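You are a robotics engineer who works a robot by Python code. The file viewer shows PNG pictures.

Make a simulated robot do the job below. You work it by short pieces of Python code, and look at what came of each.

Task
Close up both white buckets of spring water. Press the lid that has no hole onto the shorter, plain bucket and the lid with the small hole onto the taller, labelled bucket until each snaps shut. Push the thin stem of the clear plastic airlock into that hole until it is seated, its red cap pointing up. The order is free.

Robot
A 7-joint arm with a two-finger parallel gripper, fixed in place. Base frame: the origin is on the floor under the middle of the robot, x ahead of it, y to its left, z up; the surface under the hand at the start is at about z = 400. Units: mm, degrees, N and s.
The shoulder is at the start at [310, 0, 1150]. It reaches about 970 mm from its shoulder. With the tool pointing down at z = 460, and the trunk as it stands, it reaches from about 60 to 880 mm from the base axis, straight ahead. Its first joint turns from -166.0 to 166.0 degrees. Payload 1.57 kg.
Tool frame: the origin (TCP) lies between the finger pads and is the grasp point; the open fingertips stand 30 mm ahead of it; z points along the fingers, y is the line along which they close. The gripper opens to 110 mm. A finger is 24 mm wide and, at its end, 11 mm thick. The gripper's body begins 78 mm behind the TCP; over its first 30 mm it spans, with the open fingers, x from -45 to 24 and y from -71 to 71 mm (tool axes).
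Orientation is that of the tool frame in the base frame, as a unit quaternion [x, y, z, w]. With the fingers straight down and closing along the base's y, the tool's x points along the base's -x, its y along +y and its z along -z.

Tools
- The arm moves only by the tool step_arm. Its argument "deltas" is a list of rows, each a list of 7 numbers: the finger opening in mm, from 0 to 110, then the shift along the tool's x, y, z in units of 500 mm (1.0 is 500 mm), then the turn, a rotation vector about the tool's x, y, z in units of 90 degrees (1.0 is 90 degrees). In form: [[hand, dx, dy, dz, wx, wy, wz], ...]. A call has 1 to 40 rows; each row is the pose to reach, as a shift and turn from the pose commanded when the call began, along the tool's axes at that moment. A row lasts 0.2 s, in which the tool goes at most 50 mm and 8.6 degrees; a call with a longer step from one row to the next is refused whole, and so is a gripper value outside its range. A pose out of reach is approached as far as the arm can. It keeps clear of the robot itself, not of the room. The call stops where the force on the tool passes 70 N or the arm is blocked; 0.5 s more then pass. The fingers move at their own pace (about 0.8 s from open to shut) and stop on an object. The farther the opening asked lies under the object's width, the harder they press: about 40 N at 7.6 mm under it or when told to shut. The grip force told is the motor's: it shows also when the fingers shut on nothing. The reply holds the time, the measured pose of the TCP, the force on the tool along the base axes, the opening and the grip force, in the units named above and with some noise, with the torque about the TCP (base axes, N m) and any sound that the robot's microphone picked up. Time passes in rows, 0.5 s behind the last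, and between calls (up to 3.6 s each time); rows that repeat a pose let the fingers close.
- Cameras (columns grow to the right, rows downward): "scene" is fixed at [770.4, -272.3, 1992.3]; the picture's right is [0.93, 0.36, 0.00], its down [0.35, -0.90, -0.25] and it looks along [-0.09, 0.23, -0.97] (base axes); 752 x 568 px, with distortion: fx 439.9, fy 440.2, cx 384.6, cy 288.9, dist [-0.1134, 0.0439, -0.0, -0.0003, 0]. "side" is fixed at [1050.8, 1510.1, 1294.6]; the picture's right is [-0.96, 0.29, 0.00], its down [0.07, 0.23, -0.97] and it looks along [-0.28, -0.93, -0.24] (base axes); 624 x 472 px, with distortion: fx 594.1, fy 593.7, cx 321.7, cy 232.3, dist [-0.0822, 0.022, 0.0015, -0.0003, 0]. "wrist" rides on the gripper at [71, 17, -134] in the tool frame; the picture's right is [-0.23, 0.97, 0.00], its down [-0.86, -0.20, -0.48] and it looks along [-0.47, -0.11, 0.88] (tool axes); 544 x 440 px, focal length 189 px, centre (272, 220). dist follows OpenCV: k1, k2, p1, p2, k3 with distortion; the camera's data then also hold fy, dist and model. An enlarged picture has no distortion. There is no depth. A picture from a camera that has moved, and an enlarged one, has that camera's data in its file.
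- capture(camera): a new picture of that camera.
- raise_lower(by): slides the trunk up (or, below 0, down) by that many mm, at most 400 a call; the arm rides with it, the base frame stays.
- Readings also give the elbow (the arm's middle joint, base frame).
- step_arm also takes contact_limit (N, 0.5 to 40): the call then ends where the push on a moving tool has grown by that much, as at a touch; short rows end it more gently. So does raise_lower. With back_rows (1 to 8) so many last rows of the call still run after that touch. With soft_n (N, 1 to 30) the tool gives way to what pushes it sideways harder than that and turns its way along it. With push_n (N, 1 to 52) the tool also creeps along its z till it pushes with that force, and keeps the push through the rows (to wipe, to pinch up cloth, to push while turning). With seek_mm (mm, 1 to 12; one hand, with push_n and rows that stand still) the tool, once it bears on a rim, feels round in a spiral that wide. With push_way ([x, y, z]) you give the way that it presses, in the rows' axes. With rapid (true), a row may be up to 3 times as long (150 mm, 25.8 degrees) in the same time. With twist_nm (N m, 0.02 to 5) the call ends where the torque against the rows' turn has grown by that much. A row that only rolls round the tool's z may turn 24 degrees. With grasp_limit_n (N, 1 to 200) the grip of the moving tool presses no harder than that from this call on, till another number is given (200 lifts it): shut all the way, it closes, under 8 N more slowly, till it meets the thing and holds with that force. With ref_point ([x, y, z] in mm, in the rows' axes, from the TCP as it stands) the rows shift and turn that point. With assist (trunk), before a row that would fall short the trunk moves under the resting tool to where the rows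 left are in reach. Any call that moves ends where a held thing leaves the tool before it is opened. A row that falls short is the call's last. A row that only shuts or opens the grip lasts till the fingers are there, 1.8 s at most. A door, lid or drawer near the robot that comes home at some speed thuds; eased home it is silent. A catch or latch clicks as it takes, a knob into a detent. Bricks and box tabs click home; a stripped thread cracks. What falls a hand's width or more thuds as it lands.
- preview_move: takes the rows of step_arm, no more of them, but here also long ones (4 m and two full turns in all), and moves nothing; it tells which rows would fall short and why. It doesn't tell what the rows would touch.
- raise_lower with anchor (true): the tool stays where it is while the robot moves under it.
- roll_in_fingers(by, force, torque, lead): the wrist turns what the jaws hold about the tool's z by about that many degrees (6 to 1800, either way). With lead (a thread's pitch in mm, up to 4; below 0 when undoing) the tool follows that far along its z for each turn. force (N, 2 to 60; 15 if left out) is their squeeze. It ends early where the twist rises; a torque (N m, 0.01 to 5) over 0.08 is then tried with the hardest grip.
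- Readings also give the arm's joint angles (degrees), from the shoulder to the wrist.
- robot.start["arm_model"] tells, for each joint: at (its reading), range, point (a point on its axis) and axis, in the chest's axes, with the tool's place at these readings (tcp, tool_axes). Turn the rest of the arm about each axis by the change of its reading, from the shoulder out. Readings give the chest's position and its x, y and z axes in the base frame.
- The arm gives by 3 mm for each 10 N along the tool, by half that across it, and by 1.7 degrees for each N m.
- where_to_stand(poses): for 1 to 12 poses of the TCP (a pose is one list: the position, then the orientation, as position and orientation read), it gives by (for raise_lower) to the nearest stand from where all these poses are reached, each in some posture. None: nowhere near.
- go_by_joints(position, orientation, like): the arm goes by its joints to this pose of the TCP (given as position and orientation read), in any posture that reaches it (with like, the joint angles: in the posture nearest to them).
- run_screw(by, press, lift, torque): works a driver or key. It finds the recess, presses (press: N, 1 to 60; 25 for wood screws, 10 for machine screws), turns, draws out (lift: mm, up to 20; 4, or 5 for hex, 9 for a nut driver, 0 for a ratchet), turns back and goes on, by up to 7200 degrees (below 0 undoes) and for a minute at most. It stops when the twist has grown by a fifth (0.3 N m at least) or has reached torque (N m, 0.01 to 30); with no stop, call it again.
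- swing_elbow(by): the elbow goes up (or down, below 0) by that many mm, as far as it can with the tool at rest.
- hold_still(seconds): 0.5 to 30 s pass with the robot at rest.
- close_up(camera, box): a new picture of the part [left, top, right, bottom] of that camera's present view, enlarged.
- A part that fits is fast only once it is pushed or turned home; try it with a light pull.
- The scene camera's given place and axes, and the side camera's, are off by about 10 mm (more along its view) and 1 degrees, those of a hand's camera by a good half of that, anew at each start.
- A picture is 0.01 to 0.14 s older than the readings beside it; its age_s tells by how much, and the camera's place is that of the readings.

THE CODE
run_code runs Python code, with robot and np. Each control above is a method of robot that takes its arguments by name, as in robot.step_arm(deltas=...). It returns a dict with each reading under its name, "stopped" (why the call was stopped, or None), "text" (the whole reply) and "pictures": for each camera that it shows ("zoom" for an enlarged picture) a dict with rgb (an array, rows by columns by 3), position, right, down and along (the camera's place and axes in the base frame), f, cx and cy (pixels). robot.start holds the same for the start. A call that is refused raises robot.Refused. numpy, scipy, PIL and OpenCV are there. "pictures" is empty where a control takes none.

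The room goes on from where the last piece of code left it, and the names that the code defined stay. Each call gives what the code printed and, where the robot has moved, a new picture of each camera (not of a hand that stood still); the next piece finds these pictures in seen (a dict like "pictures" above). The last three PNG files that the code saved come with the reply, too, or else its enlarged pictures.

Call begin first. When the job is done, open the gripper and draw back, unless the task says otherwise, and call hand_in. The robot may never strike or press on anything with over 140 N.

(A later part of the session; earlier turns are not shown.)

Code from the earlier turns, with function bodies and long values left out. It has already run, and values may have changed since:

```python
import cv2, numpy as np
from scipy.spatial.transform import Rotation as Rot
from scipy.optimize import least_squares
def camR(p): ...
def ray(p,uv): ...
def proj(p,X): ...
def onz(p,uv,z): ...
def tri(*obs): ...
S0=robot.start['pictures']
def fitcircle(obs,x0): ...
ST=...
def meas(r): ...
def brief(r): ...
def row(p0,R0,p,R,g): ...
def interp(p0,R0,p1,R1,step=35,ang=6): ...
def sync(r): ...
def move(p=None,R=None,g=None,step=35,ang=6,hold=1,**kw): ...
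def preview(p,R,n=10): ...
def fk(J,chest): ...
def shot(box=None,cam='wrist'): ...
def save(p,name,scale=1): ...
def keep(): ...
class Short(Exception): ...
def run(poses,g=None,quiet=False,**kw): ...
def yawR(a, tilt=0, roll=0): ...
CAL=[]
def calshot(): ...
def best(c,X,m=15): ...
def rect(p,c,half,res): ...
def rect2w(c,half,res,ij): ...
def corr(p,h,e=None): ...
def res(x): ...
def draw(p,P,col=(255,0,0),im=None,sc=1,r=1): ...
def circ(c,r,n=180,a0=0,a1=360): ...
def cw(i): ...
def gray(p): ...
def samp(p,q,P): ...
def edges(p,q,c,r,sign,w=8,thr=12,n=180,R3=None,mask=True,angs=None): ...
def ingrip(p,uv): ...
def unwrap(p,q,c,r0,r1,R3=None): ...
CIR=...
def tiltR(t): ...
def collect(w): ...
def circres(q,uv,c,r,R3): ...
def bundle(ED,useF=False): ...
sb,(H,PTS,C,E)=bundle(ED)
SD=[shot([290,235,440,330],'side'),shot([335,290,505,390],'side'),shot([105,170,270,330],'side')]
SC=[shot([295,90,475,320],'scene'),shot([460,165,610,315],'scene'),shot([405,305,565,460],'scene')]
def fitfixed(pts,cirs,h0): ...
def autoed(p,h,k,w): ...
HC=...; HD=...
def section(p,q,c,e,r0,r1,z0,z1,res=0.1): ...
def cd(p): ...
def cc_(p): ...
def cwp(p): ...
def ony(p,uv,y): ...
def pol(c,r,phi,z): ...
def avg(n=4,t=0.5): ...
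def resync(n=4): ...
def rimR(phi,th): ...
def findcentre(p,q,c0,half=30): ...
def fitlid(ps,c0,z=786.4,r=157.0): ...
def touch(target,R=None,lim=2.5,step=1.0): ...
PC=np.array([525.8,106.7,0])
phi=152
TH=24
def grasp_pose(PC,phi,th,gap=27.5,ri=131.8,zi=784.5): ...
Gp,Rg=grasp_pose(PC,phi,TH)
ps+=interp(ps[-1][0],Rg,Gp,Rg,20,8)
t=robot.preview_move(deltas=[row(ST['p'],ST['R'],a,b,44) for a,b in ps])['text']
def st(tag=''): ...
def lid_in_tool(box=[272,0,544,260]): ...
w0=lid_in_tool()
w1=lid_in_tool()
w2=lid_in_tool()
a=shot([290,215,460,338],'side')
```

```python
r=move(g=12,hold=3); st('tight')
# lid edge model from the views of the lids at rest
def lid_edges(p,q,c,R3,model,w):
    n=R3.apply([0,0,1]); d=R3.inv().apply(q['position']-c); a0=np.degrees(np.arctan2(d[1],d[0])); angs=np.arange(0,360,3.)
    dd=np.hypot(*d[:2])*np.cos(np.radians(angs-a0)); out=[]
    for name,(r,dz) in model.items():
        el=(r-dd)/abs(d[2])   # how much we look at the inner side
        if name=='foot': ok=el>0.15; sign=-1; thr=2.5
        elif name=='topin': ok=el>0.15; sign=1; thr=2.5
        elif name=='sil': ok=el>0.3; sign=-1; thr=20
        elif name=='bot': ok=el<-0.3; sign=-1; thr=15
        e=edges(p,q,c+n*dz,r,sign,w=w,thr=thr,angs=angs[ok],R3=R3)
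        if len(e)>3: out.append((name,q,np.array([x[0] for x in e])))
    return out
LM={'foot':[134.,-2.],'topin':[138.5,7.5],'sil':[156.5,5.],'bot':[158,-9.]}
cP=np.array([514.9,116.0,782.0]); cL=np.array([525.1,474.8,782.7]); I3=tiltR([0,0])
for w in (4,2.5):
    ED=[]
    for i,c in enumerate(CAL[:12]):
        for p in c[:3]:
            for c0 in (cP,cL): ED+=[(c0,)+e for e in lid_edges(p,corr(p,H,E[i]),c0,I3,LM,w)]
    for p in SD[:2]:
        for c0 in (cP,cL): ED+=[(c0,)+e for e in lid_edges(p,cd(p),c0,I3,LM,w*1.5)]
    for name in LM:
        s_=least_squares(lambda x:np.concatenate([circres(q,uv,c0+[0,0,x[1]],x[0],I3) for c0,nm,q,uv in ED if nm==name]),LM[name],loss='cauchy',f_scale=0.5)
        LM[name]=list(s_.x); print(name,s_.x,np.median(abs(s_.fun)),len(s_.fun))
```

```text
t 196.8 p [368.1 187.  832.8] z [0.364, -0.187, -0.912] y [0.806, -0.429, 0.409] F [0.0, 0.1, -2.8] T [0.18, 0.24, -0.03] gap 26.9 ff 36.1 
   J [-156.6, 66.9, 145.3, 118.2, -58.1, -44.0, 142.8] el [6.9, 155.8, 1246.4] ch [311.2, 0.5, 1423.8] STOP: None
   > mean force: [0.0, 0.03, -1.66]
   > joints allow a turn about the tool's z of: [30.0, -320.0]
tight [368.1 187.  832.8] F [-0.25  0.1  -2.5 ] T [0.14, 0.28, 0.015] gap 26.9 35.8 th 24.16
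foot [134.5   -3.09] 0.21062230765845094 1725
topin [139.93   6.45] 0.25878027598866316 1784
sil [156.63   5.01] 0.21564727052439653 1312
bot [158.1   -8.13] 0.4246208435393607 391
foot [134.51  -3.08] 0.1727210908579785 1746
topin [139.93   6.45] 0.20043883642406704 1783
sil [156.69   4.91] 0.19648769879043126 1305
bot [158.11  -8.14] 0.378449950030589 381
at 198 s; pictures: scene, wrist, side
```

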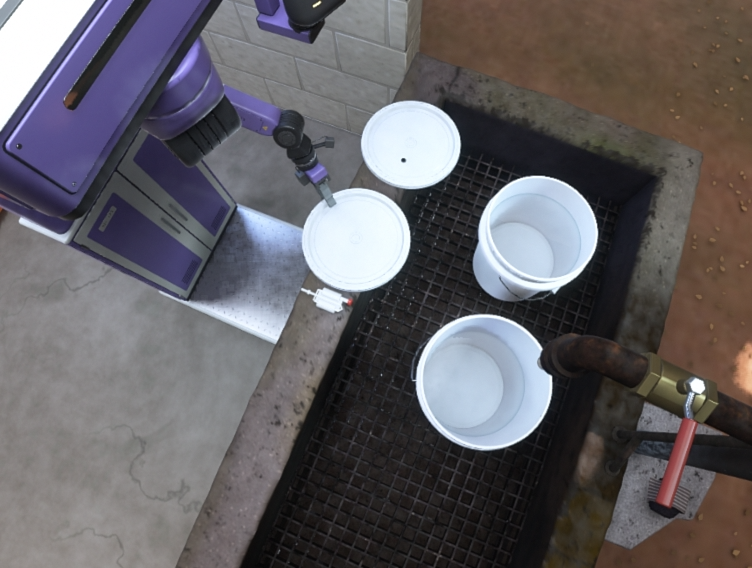

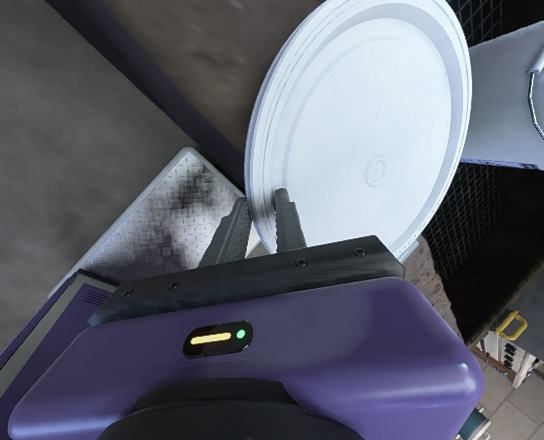

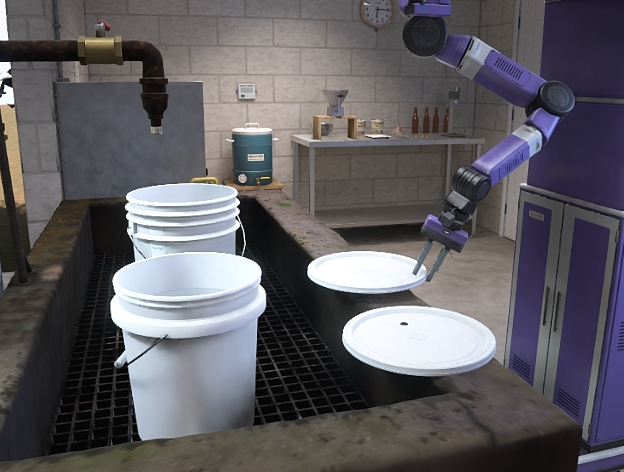

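```python
def camfix(p): return {'wrist':cwp,'side':cd,'scene':cc_}[p['cam']](p)
def fitlid3(ps,c0,t0=(0,0),ws=(8,4,2.5),verbose=True):
    x=np.r_[c0,t0].astype(float)
    for w in ws:
        ED=[]
        for p in ps: ED+=lid_edges(p,camfix(p),x[:3],tiltR(x[3:5]),LM,w*(1 if p['cam']=='wrist' else 1.5))
        def res(x):
            R3=tiltR(x[3:5]); n=R3.apply([0,0,1])
            return np.concatenate([circres(q,uv,x[:3]+n*LM[nm][1],LM[nm][0],R3) for nm,q,uv in ED])
        s_=least_squares(res,x,loss='cauchy',f_scale=0.6 if w<5 else 2); x=s_.x
    if verbose: print('lid',x,'med',np.median(abs(s_.fun)).round(2),len(s_.fun))
    return x
def drawlid(p,x,sc=1.5):
    q=camfix(p); R3=tiltR(x[3:5]); im=None
    for nm,col in (('foot',(0,0,255)),('sil',(255,0,0)),('bot',(0,200,0))):
        im=draw(q,x[:3]+R3.apply(circ([0,0,LM[nm][1]],LM[nm][0],120)),col,im,sc=sc,r=1)
    return im
def boxof(cam,P,m=8):
    base={'side':cd(S0['side']),'scene':cc_(S0['scene'])}[cam]
    uv=proj(base,P); return [max(0,uv[:,0].min()-m),max(0,uv[:,1].min()-m),uv[:,0].max()+m,uv[:,1].max()+m]
c0=np.array([507,113.5,808.])
pw=[shot([230,0,500,218]),shot([230,60,480,262])]
psd=shot(boxof('side',circ(c0,160)),'side'); psc=shot(boxof('scene',circ(c0,160)),'scene')
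xw=fitlid3(pw,c0); xs=fitlid3([psd],xw[:3],xw[3:]); xc=fitlid3([psc],xw[:3],xw[3:]); xa=fitlid3(pw+[psd],xw[:3],xw[3:])
save(drawlid(pw[0],xw,2),'a.png'); save(drawlid(psd,xw,2),'b.png')
tp,tR=pw[0]['tp'],pw[0]['tR']
print('in tool',tR.inv().apply(xw[:3]-tp),tR.inv().apply(tiltR(xw[3:]).apply([0,0,1])).round(4).tolist())
```

```text
lid [496.36 105.37 811.74   0.26  -0.64] med 0.36 223
lid [501.22 109.21 811.76  -0.03   0.13] med 0.2 216
lid [500.47 105.8  806.5    0.08  -0.3 ] med 0.07 143
lid [500.06 105.88 810.87  -0.21   0.03] med 0.49 440
in tool [-12.25 129.69  81.17] [-0.0043, 0.4021, -0.9156]
at 198 s; pictures: a.png, b.png
```

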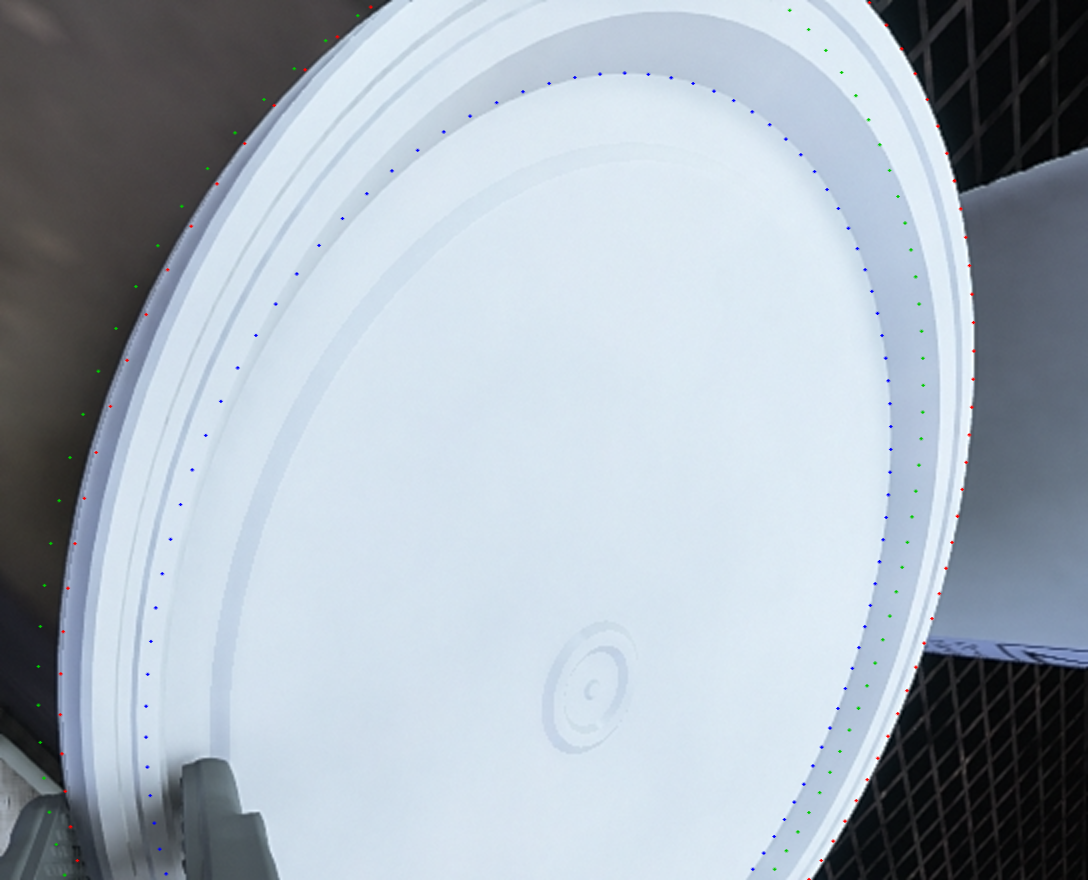

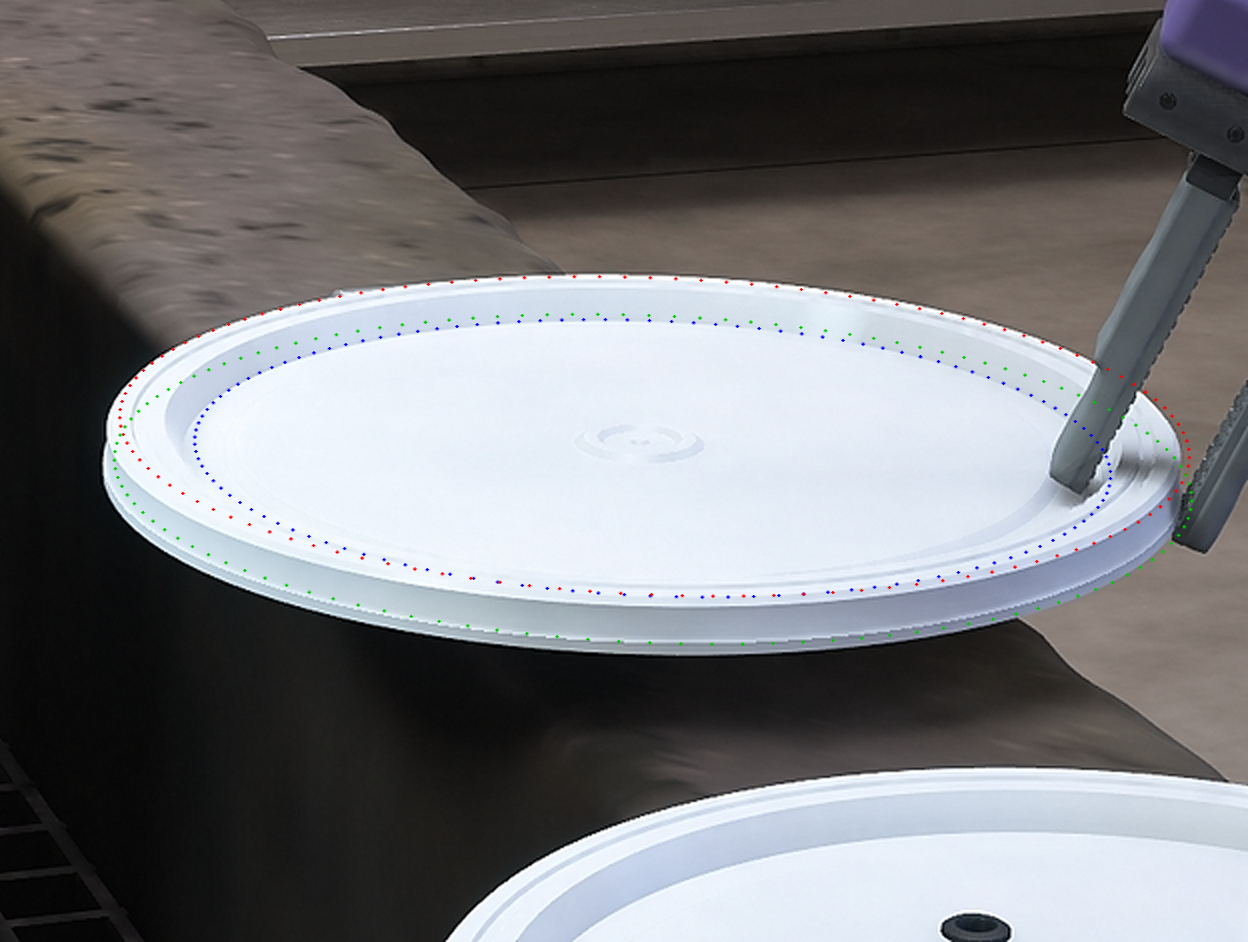

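```python
def lid_edges(p,q,c,R3,model,w):
    n=R3.apply([0,0,1]); d=R3.inv().apply(q['position']-c); a0=np.degrees(np.arctan2(d[1],d[0])); angs=np.arange(0,360,3.)
    dd=np.hypot(*d[:2])*np.cos(np.radians(angs-a0)); out=[]
    for name,(r,dz) in model.items():
        el=(r-dd)/abs(d[2])
        if name=='foot': ok=el>0.15; sign=-1; thr=2.5
        elif name=='topin': ok=el>0.15; sign=1; thr=2.5
        elif name=='sil': ok=el>0.3; sign=-1; thr=20
        elif name=='bot': ok=el<0.0; sign=-1; thr=12
        e=edges(p,q,c+n*dz,r,sign,w=w,thr=thr,angs=angs[ok],R3=R3)
        if len(e)>3: out.append((name,q,np.array([x[0] for x in e])))
    return out
GP=np.array([(0,440),(0,390),(84,318),(190,260),(228,195),(250,195),(252,250),(272,250),(272,186),(292,186),(308,240),(378,230),(410,262),(424,280),(492,365),(492,440)],np.float32)
xw=fitlid3(pw,[500.5,106,809]); xa=fitlid3(pw+[psd,psc],xw[:3],xw[3:])
print('dot',findcentre(pw[0],cwp(pw[0]),xw[:3]))
save(drawlid(pw[0],xw,2),'a.png'); save(drawlid(psd,xw,2),'b.png')
LT=tR.inv().apply(xw[:3]-tp); LN=tR.inv().apply(tiltR(xw[3:]).apply([0,0,1])); print(LT,LN.round(4).tolist())
```

```text
lid [500.89 103.46 810.51   0.19   0.01] med 0.27 272
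lid [501.58 104.1  810.3   -0.07   0.16] med 0.54 684
dot [501.08 103.2  810.51]
[-11.83 133.64  84.3 ] [0.0022, 0.4108, -0.9117]
at 198 s; pictures: a.png, b.png
```

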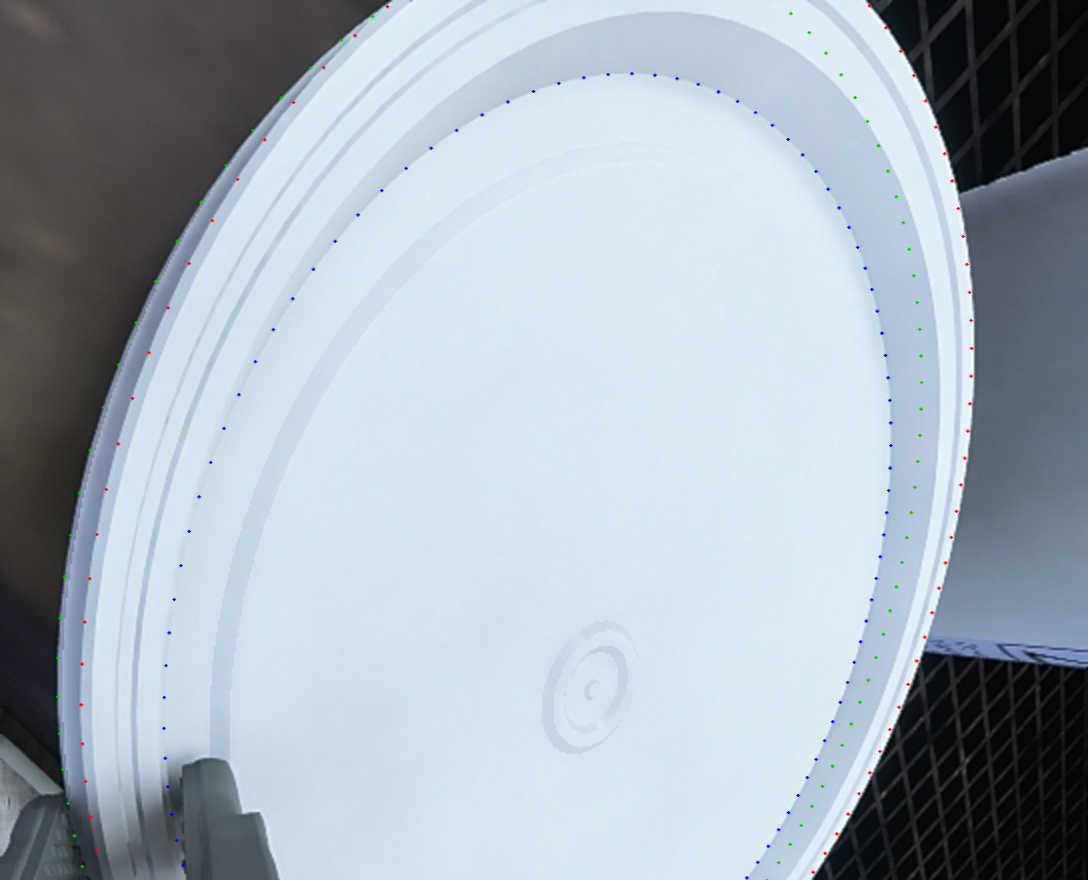

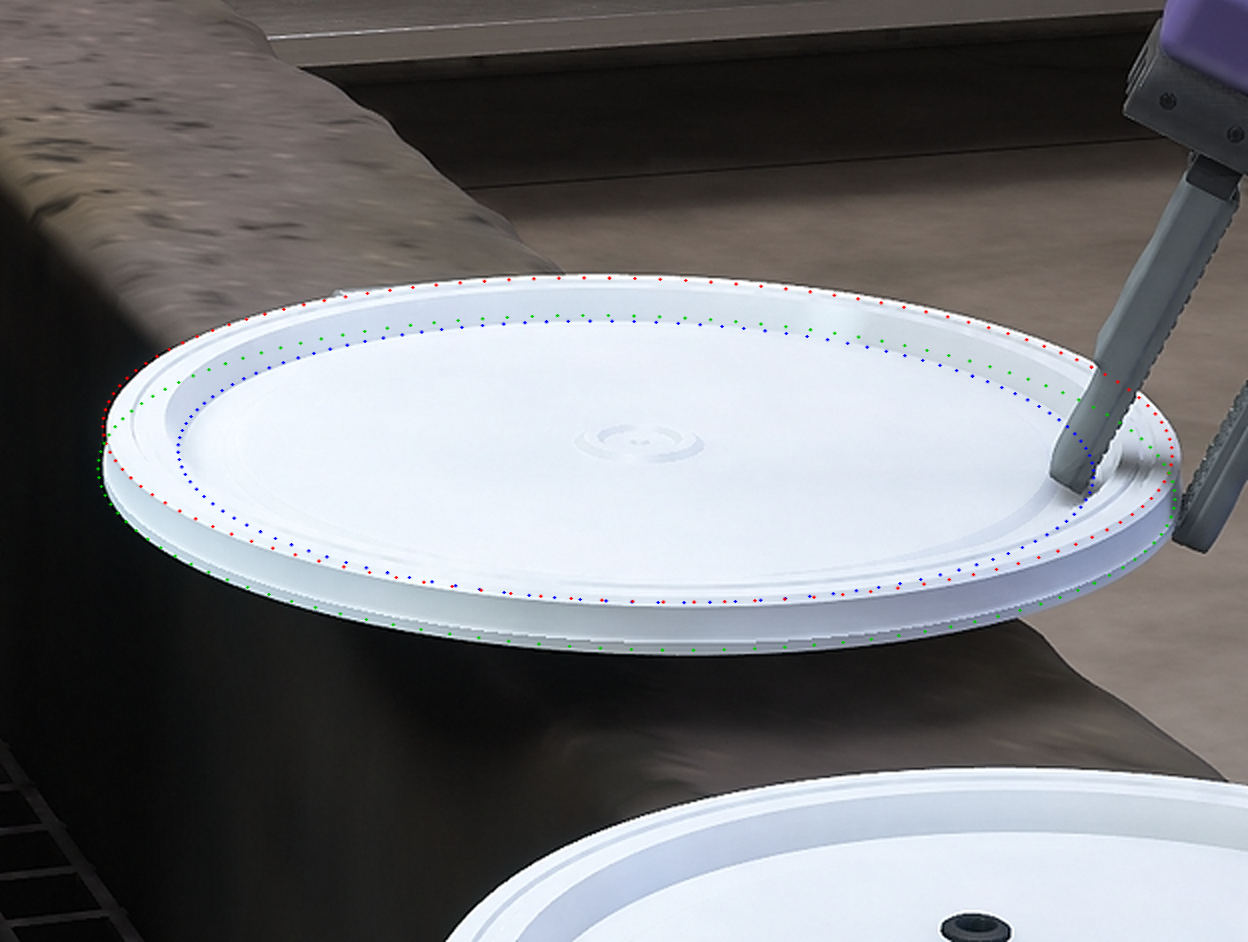

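```python
def lidpose(c,phi,LT_=None,LN_=None):
    LT_=LT if LT_ is None else LT_; LN_=LN if LN_ is None else LN_
    R0=rimR(phi,24); n=R0.apply(LN_); ax=np.cross(n,[0,0,1]); R=Rot.from_rotvec(ax/max(np.linalg.norm(ax),1e-9)*np.arcsin(np.linalg.norm(ax)))*R0
    return np.array(c,float)-R.apply(LT_),R
def ease(n):
    t=np.arange(1,n+1)/n; return t*t*(3-2*t)
def lidpath(c0,phi0,c1,phi1,v=14):
    c0=np.array(c0,float);c1=np.array(c1,float)
    n=int(max(4,np.ceil(1.5*max(np.linalg.norm(c1-c0),abs(phi1-phi0)*3.5)/v)))
    return [lidpose(c0+(c1-c0)*s,phi0+(phi1-phi0)*s) for s in ease(n)]
def pv(ps):
    k=max(1,int(np.ceil(len(ps)/38))); q=ps[k-1::k]+[ps[-1]]
    t=robot.preview_move(deltas=[row(ST['p'],ST['R'],a,b,ST['g']) for a,b in q])['text']; print(t); return 'every row' in t
resync(1)
cnow=ST['p']+ST['R'].apply(LT); print(cnow, lidpose(cnow,152)[0],ST['p'])
cS=CIR['S']['c']
P1=lidpath(cnow,152,[540,125,950],152,12); P2=lidpath([540,125,950],152,[cS[0],cS[1],950],176,18)
print(len(P1),len(P2))
if pv(P1+P2):
    run(P1+[P1[-1]]); 
    if ST['last']['finger_gap']>24: run(P2+[P2[-1]]); st('over')
```

```text
resync dp [-1.9 -1.4 -2.7] dR [ 0.18 -0.27  0.11] F [ 0.1  0.9 -2. ] T [0.17, 0.26, -0.05]
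[500.89 103.46 810.51] [368.25 187.32 832.5 ] [368.1 187.  832.8]
19 40
every row is in reach
t 202.4 p [406.5 210.5 973.6] z [0.369, -0.195, -0.909] y [0.803, -0.425, 0.417] F [-0.3, -0.7, -1.5] T [0.12, 0.26, 0.01] gap 26.9 ff 35.7 
   J [-152.2, 76.0, 130.0, 135.8, -66.7, -55.0, 130.9] el [1.7, 197.0, 1310.0] ch [310.0, 1.6, 1423.7] STOP: None
   > joints allow a turn about the tool's z of: [70.0, -310.0]
t 211.6 p [822.6 319.7 974.5] z [0.411, -0.034, -0.911] y [0.909, -0.065, 0.412] F [0.3, 0.2, -2.3] T [0.02, 0.29, -0.02] gap 26.9 ff 35.7 
   J [-83.8, 57.0, 88.7, 87.7, -57.4, -65.5, 90.8] el [380.8, 315.9, 1217.3] ch [311.0, 1.5, 1424.0] STOP: None
   > mean force: [0.04, -0.01, -2.56]
   > joints allow a turn about the tool's z of: [90.0, -290.0]
over [822.6 319.7 974.5] F [-0.1  -0.55 -1.9 ] T [0.045, 0.305, -0.01] gap 26.9 36.0 th 24.35
at 213 s; pictures: scene, wrist, side
```

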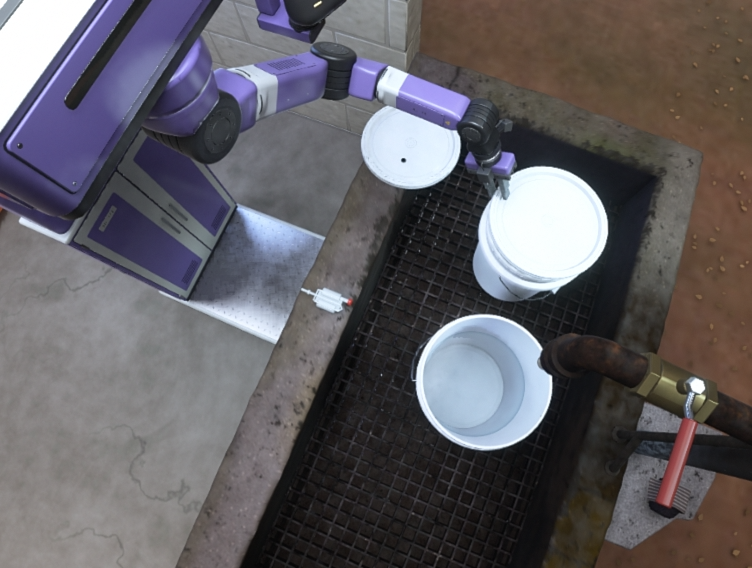

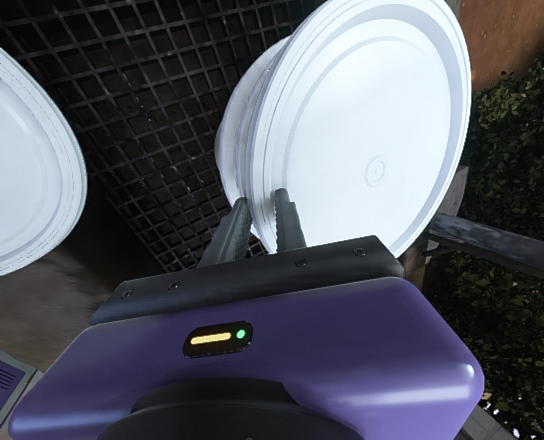

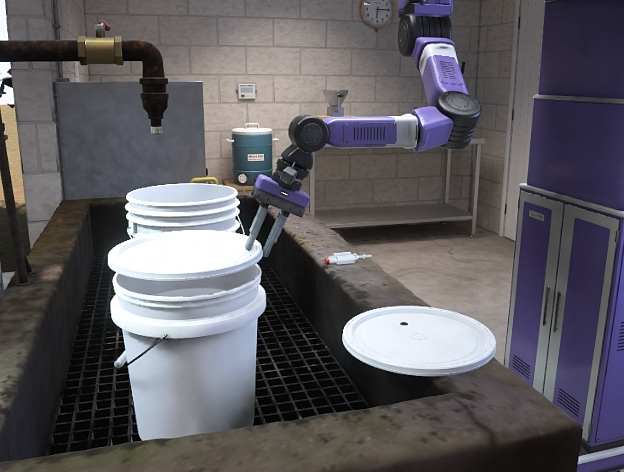

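```python
def fitrim(ps,k):
    o=CIR[k]; ED=[]
    for p in ps:
        h={'side':HD,'scene':HC,'wrist':H}[p['cam']]
        ED+=[(camfix(p),j,np.array(uv)) for _,_,j,uv in autoed(p,h,k,4)]
    s_=least_squares(lambda x:np.concatenate([circres(q,uv,x[:3],o['r'][j],I3) for q,j,uv in ED]),o['c'],loss='cauchy',f_scale=0.6)
    return s_.x,np.median(abs(s_.fun))
print('rim S by fixed cams',fitrim([SD[2],SC[1]],'S'),CIR['S']['c'])
print('rim T by fixed cams',fitrim([SD[2],SC[2]],'T'),CIR['T']['c'])
resync(1)
cnow=ST['p']+ST['R'].apply(LT)
run(lidpath(cnow,176,[cS[0],cS[1],925],176,6)+[lidpose([cS[0],cS[1],925],176)])
def look_lid(c0):
    pw=[shot([230,0,500,218]),shot([230,60,480,262])]
    psd=shot(boxof('side',np.vstack([circ(c0,165),circ(np.array(c0)-[0,0,60],170)])),'side'); psc=shot(boxof('scene',circ(c0,170)),'scene')
    tp,tR=pw[0]['tp'],pw[0]['tR']; cp=tp+tR.apply(LT); print('pred',cp)
    xw=fitlid3(pw,cp,ws=(4,2.5,2)); xf=fitlid3([psd,psc],xw[:3],xw[3:],ws=(4,2.5,2))
    print('in tool',tR.inv().apply(xw[:3]-tp),tR.inv().apply(tiltR(xw[3:]).apply([0,0,1])).round(4).tolist())
    return pw,psd,psc,xw,xf
pw,psd,psc,xw,xf=look_lid([cS[0],cS[1],925])
save(drawlid(psd,xf,2),'a.png'); save(drawlid(psc,xf,1.5),'b.png'); save(drawlid(pw[0],xw,2),'c.png')
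```

```text
rim S by fixed cams (array([976.78, 296.28, 905.84]), np.float64(0.2862179365878252)) [977.15 296.22 905.74]
rim T by fixed cams (array([ 952.9 , -156.67,  994.63]), np.float64(0.23288303168920035)) [ 952.81 -156.42  994.72]
resync dp [0.72 0.82 2.52] dR [-0.38 -0.07 -0.2 ] F [-0.5 -0.5 -2.6] T [0.05, 0.27, 0.01]
t 214.9 p [821.8 317.9 946. ] z [0.41, -0.024, -0.912] y [0.91, -0.064, 0.411] F [-0.6, 0.6, -2.8] T [0.03, 0.3, -0.02] gap 26.9 ff 35.5 
   J [-83.4, 55.1, 89.7, 85.1, -55.5, -63.3, 91.6] el [381.1, 308.2, 1207.7] ch [311.0, 1.5, 1424.0] STOP: None
   > joints allow a turn about the tool's z of: [90.0, -300.0]
pred [977.11 295.5  923.97]
lid [977.83 294.15 923.79  -0.13   0.21] med 0.27 257
lid [976.95 294.9  923.51  -0.32   0.15] med 0.32 410
in tool [-13.12 134.32  84.8 ] [0.0071, 0.4139, -0.9103]
at 215 s; pictures: scene, wrist, side, a.png, b.png, c.png
```

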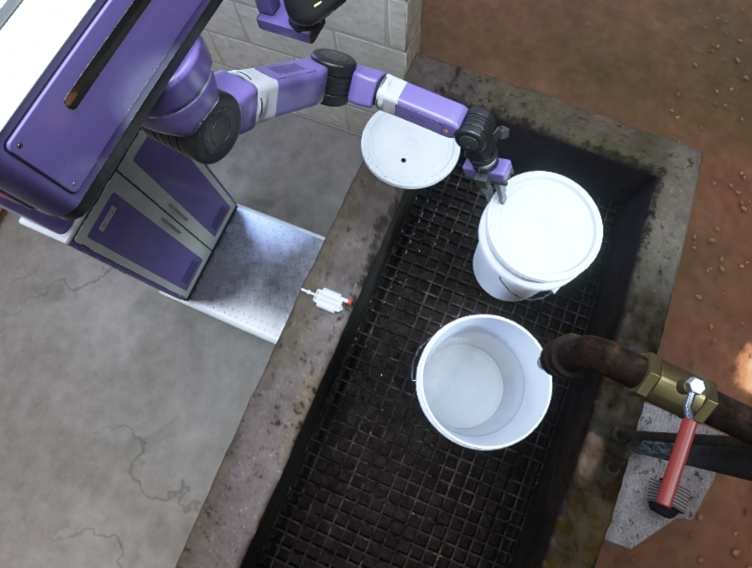

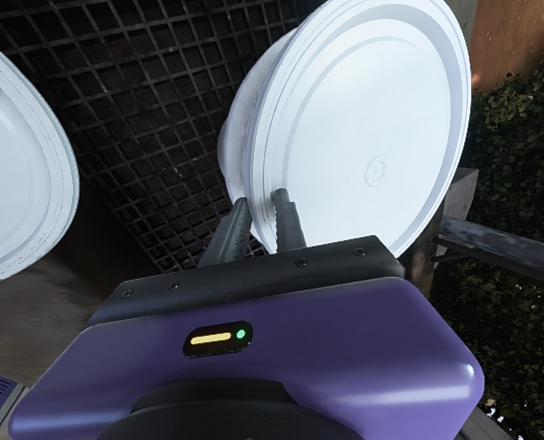

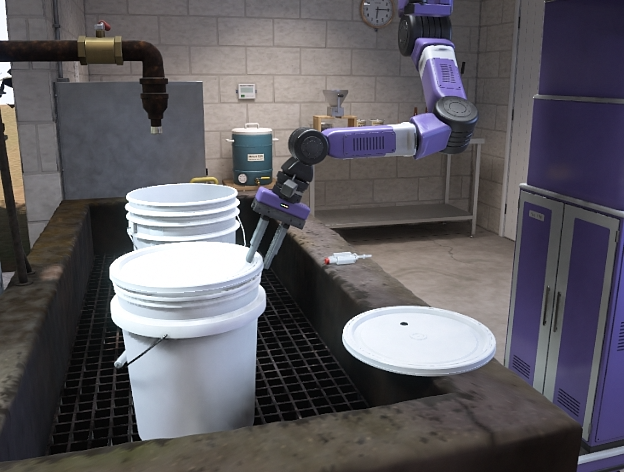

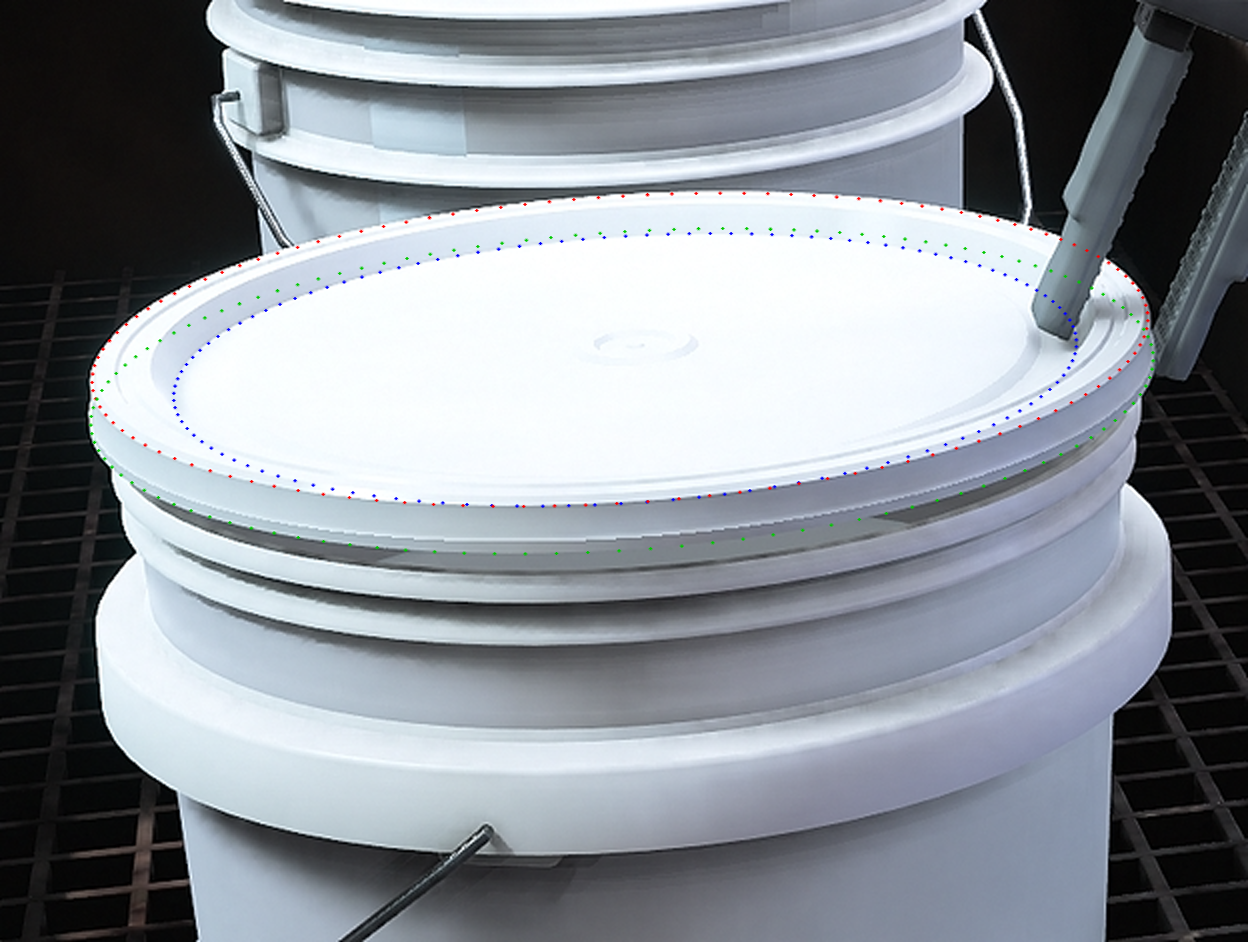

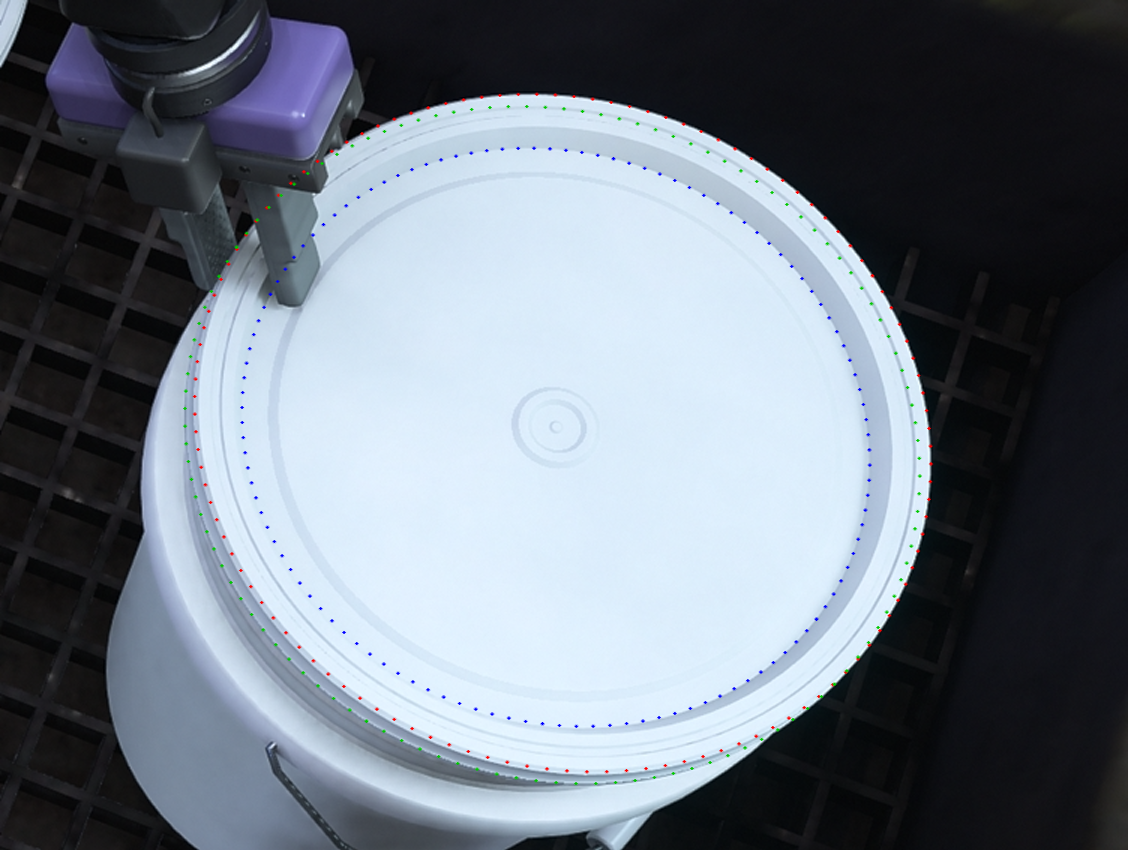

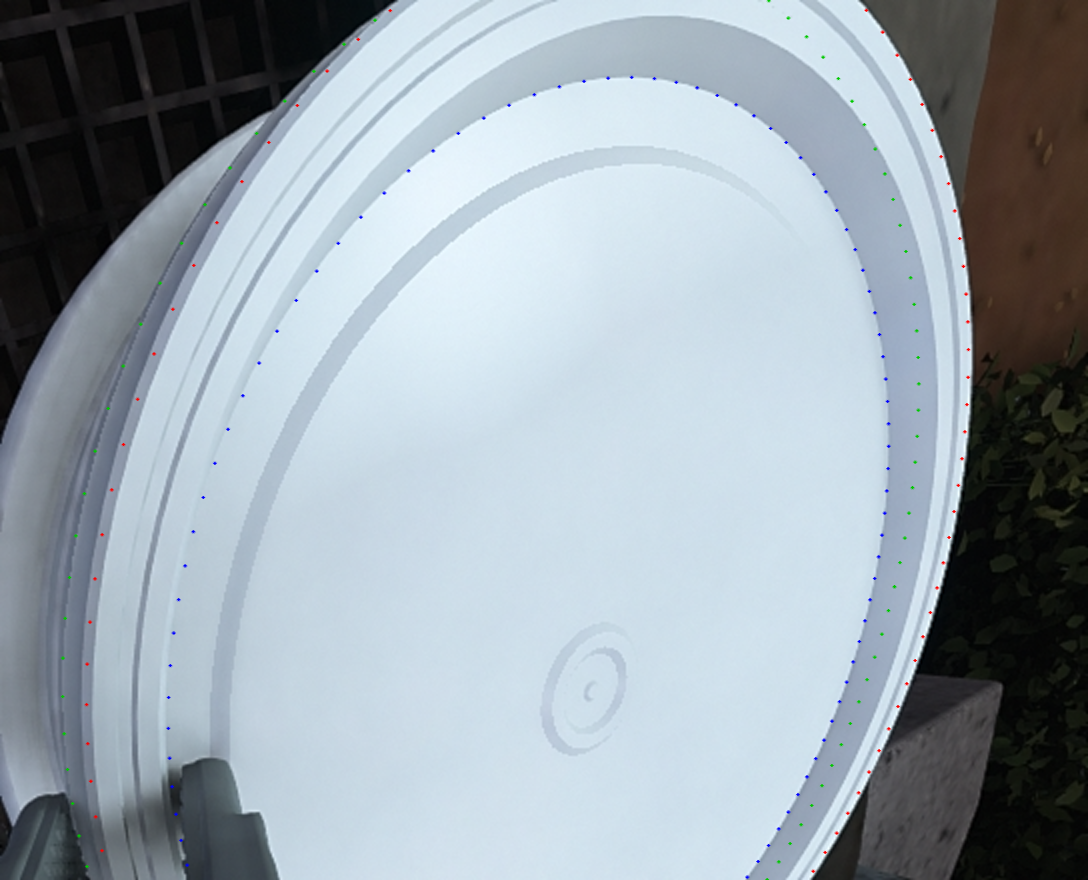

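```python
move(ST['p']+[-0.2,1.5,-5],step=2,hold=1,quiet=True); st('near')
r=move(ST['p']+[0,0,-22],step=0.8,hold=0,contact_limit=2.5)
p,R,F,T=st('touch')
pw,psd,psc,xw,xf=look_lid(p+R.apply(LT))
save(psd,'a.png',2)
```

```text
near [821.1 321.1 940.8] F [ 0.    0.15 -1.75] T [0.025, 0.28, 0.0] gap 26.9 36.1 th 24.25
t 222.3 p [821.3 320.3 925.5] z [0.41, -0.024, -0.912] y [0.91, -0.064, 0.411] F [-0.6, -0.3, 0.0] T [-0.1, 0.28, -0.02] gap 26.9 ff 35.1 
   J [-83.1, 53.4, 90.3, 82.4, -54.8, -60.9, 93.3] el [382.5, 299.7, 1198.3] ch [311.0, 1.5, 1424.0] STOP: stopped in row 25: the force on the tool changed by as much as was asked; the commanded pose now lies on the row's line, as far along as the tool got
   > joints allow a turn about the tool's z of: [90.0, -300.0]
   > stopped in row 25: the force on the tool changed by as much as was asked; the commanded pose now lies on the row's line, as far along as the tool got
touch [821.35 320.25 925.5 ] F [-0.15 -0.45 -0.45] T [0.18, 0.2, 0.005] gap 26.9 35.0 th 24.25
pred [976.71 297.9  903.47]
lid [976.2  296.82 907.54   0.94   1.43] med 0.12 112
lid [978.2  292.35 905.44   0.92   2.21] med 0.59 315
in tool [-12.92 134.93  80.41] [-0.0102, 0.4343, -0.9007]
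at 223 s; pictures: scene, wrist, side, a.png
```

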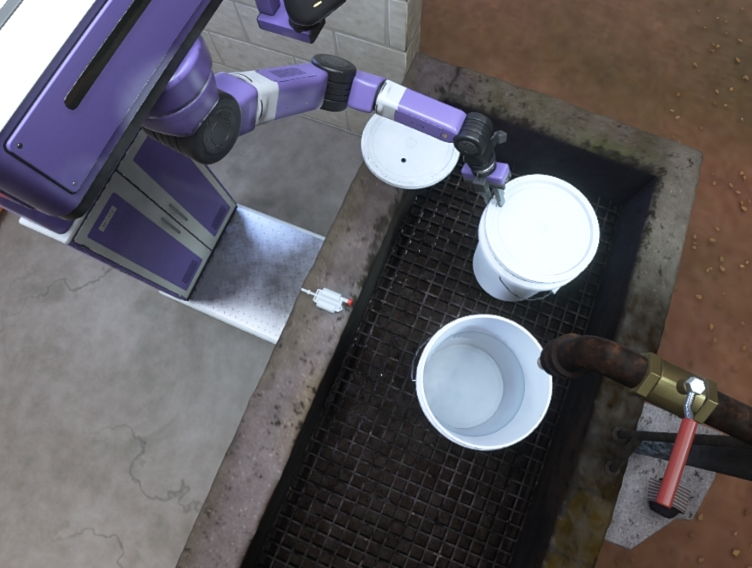

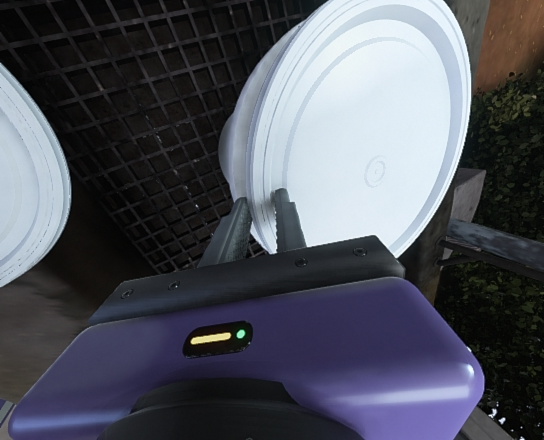

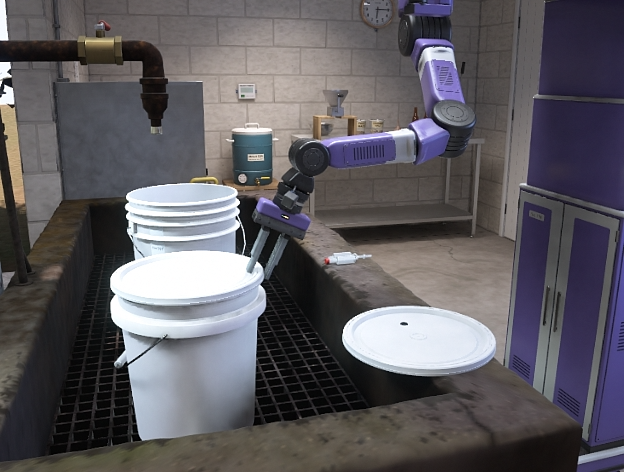

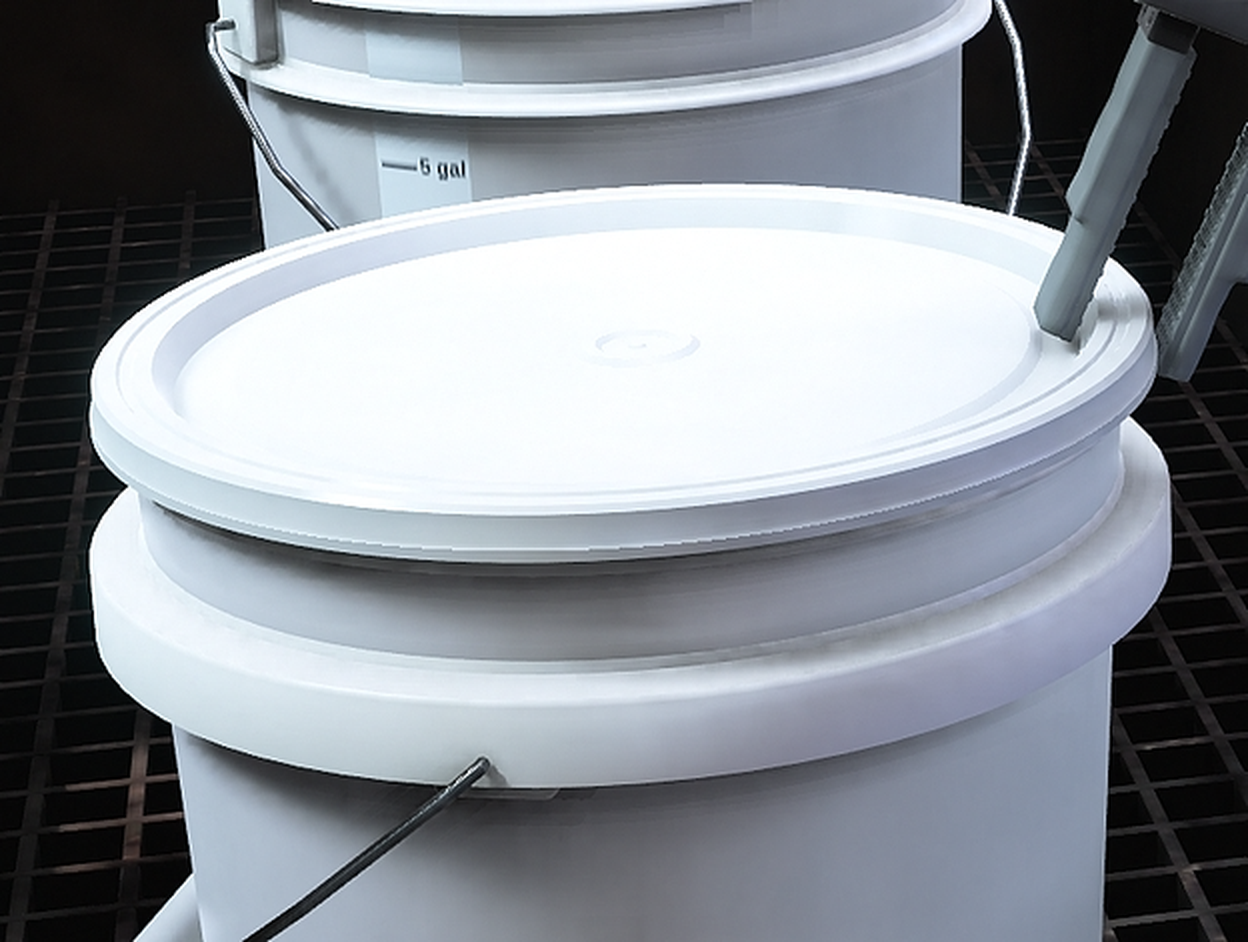

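```python
r=move(g=40,hold=5)
Rn=ST['R']
move(ST['p']-Rn.apply([0,0,50]),step=6,hold=1)
def fitlid3(ps,c0,t0=(0,0),ws=(8,4,2.5),verbose=True,use=('foot','topin','sil','bot')):
    x=np.r_[c0,t0].astype(float); M={k:LM[k] for k in use}
    for w in ws:
        ED=[]
        for p in ps: ED+=lid_edges(p,camfix(p),x[:3],tiltR(x[3:5]),M,w*(1 if p['cam']=='wrist' else 1.5))
        def res(x):
            R3=tiltR(x[3:5]); n=R3.apply([0,0,1])
            return np.concatenate([circres(q,uv,x[:3]+n*LM[nm][1],LM[nm][0],R3) for nm,q,uv in ED])
        s_=least_squares(res,x,loss='cauchy',f_scale=0.6 if w<5 else 2); x=s_.x
    if verbose: print('lid',x,'med',np.median(abs(s_.fun)).round(2),len(s_.fun))
    return x
def look_fixed(c0):
    psd=shot(boxof('side',np.vstack([circ(c0,165),circ(np.array(c0)-[0,0,60],170)])),'side'); psc=shot(boxof('scene',circ(c0,170)),'scene')
    x=fitlid3([psd,psc],c0,ws=(6,4,2.5,2),use=('foot','topin','sil')); return psd,psc,x
psd,psc,xS0=look_fixed([977,296.3,904])
pw=shot([230,0,500,218]); fitlid3([pw,psd,psc],xS0[:3],xS0[3:],ws=(4,2.5),use=('foot','topin','sil'))
save(drawlid(psd,xS0,2),'a.png'); save(drawlid(psc,xS0,1.5),'b.png')
S_rest=psd
```

```text
t 224.8 p [822.4 320.7 925.1] z [0.411, -0.025, -0.911] y [0.909, -0.064, 0.412] F [-0.2, 0.2, -0.2] T [0.0, -0.01, -0.02] gap 40.2 ff 0.0 
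   J [-82.9, 53.5, 90.1, 82.2, -54.9, -60.9, 93.4] el [385.2, 301.4, 1197.7] ch [310.9, 1.4, 1424.0] STOP: None
   > mean force: [-0.06, -0.16, 0.03]
   > joints allow a turn about the tool's z of: [90.0, -300.0]
t 227.2 p [800.7 320.6 970. ] z [0.411, -0.025, -0.911] y [0.909, -0.064, 0.412] F [0.1, 0.4, -0.7] T [0.0, 0.02, 0.0] gap 40.2 ff 0.1 
   J [-87.8, 55.5, 89.8, 91.3, -55.5, -66.6, 90.7] el [358.9, 312.0, 1207.8] ch [310.9, 1.5, 1424.0] STOP: None
   > joints allow a turn about the tool's z of: [90.0, -300.0]
lid [977.49 295.26 901.96   0.27  -0.02] med 0.17 312
lid [977.25 294.88 902.25   0.5   -0.15] med 0.22 465
at 227 s; pictures: scene, wrist, side, a.png, b.png
```

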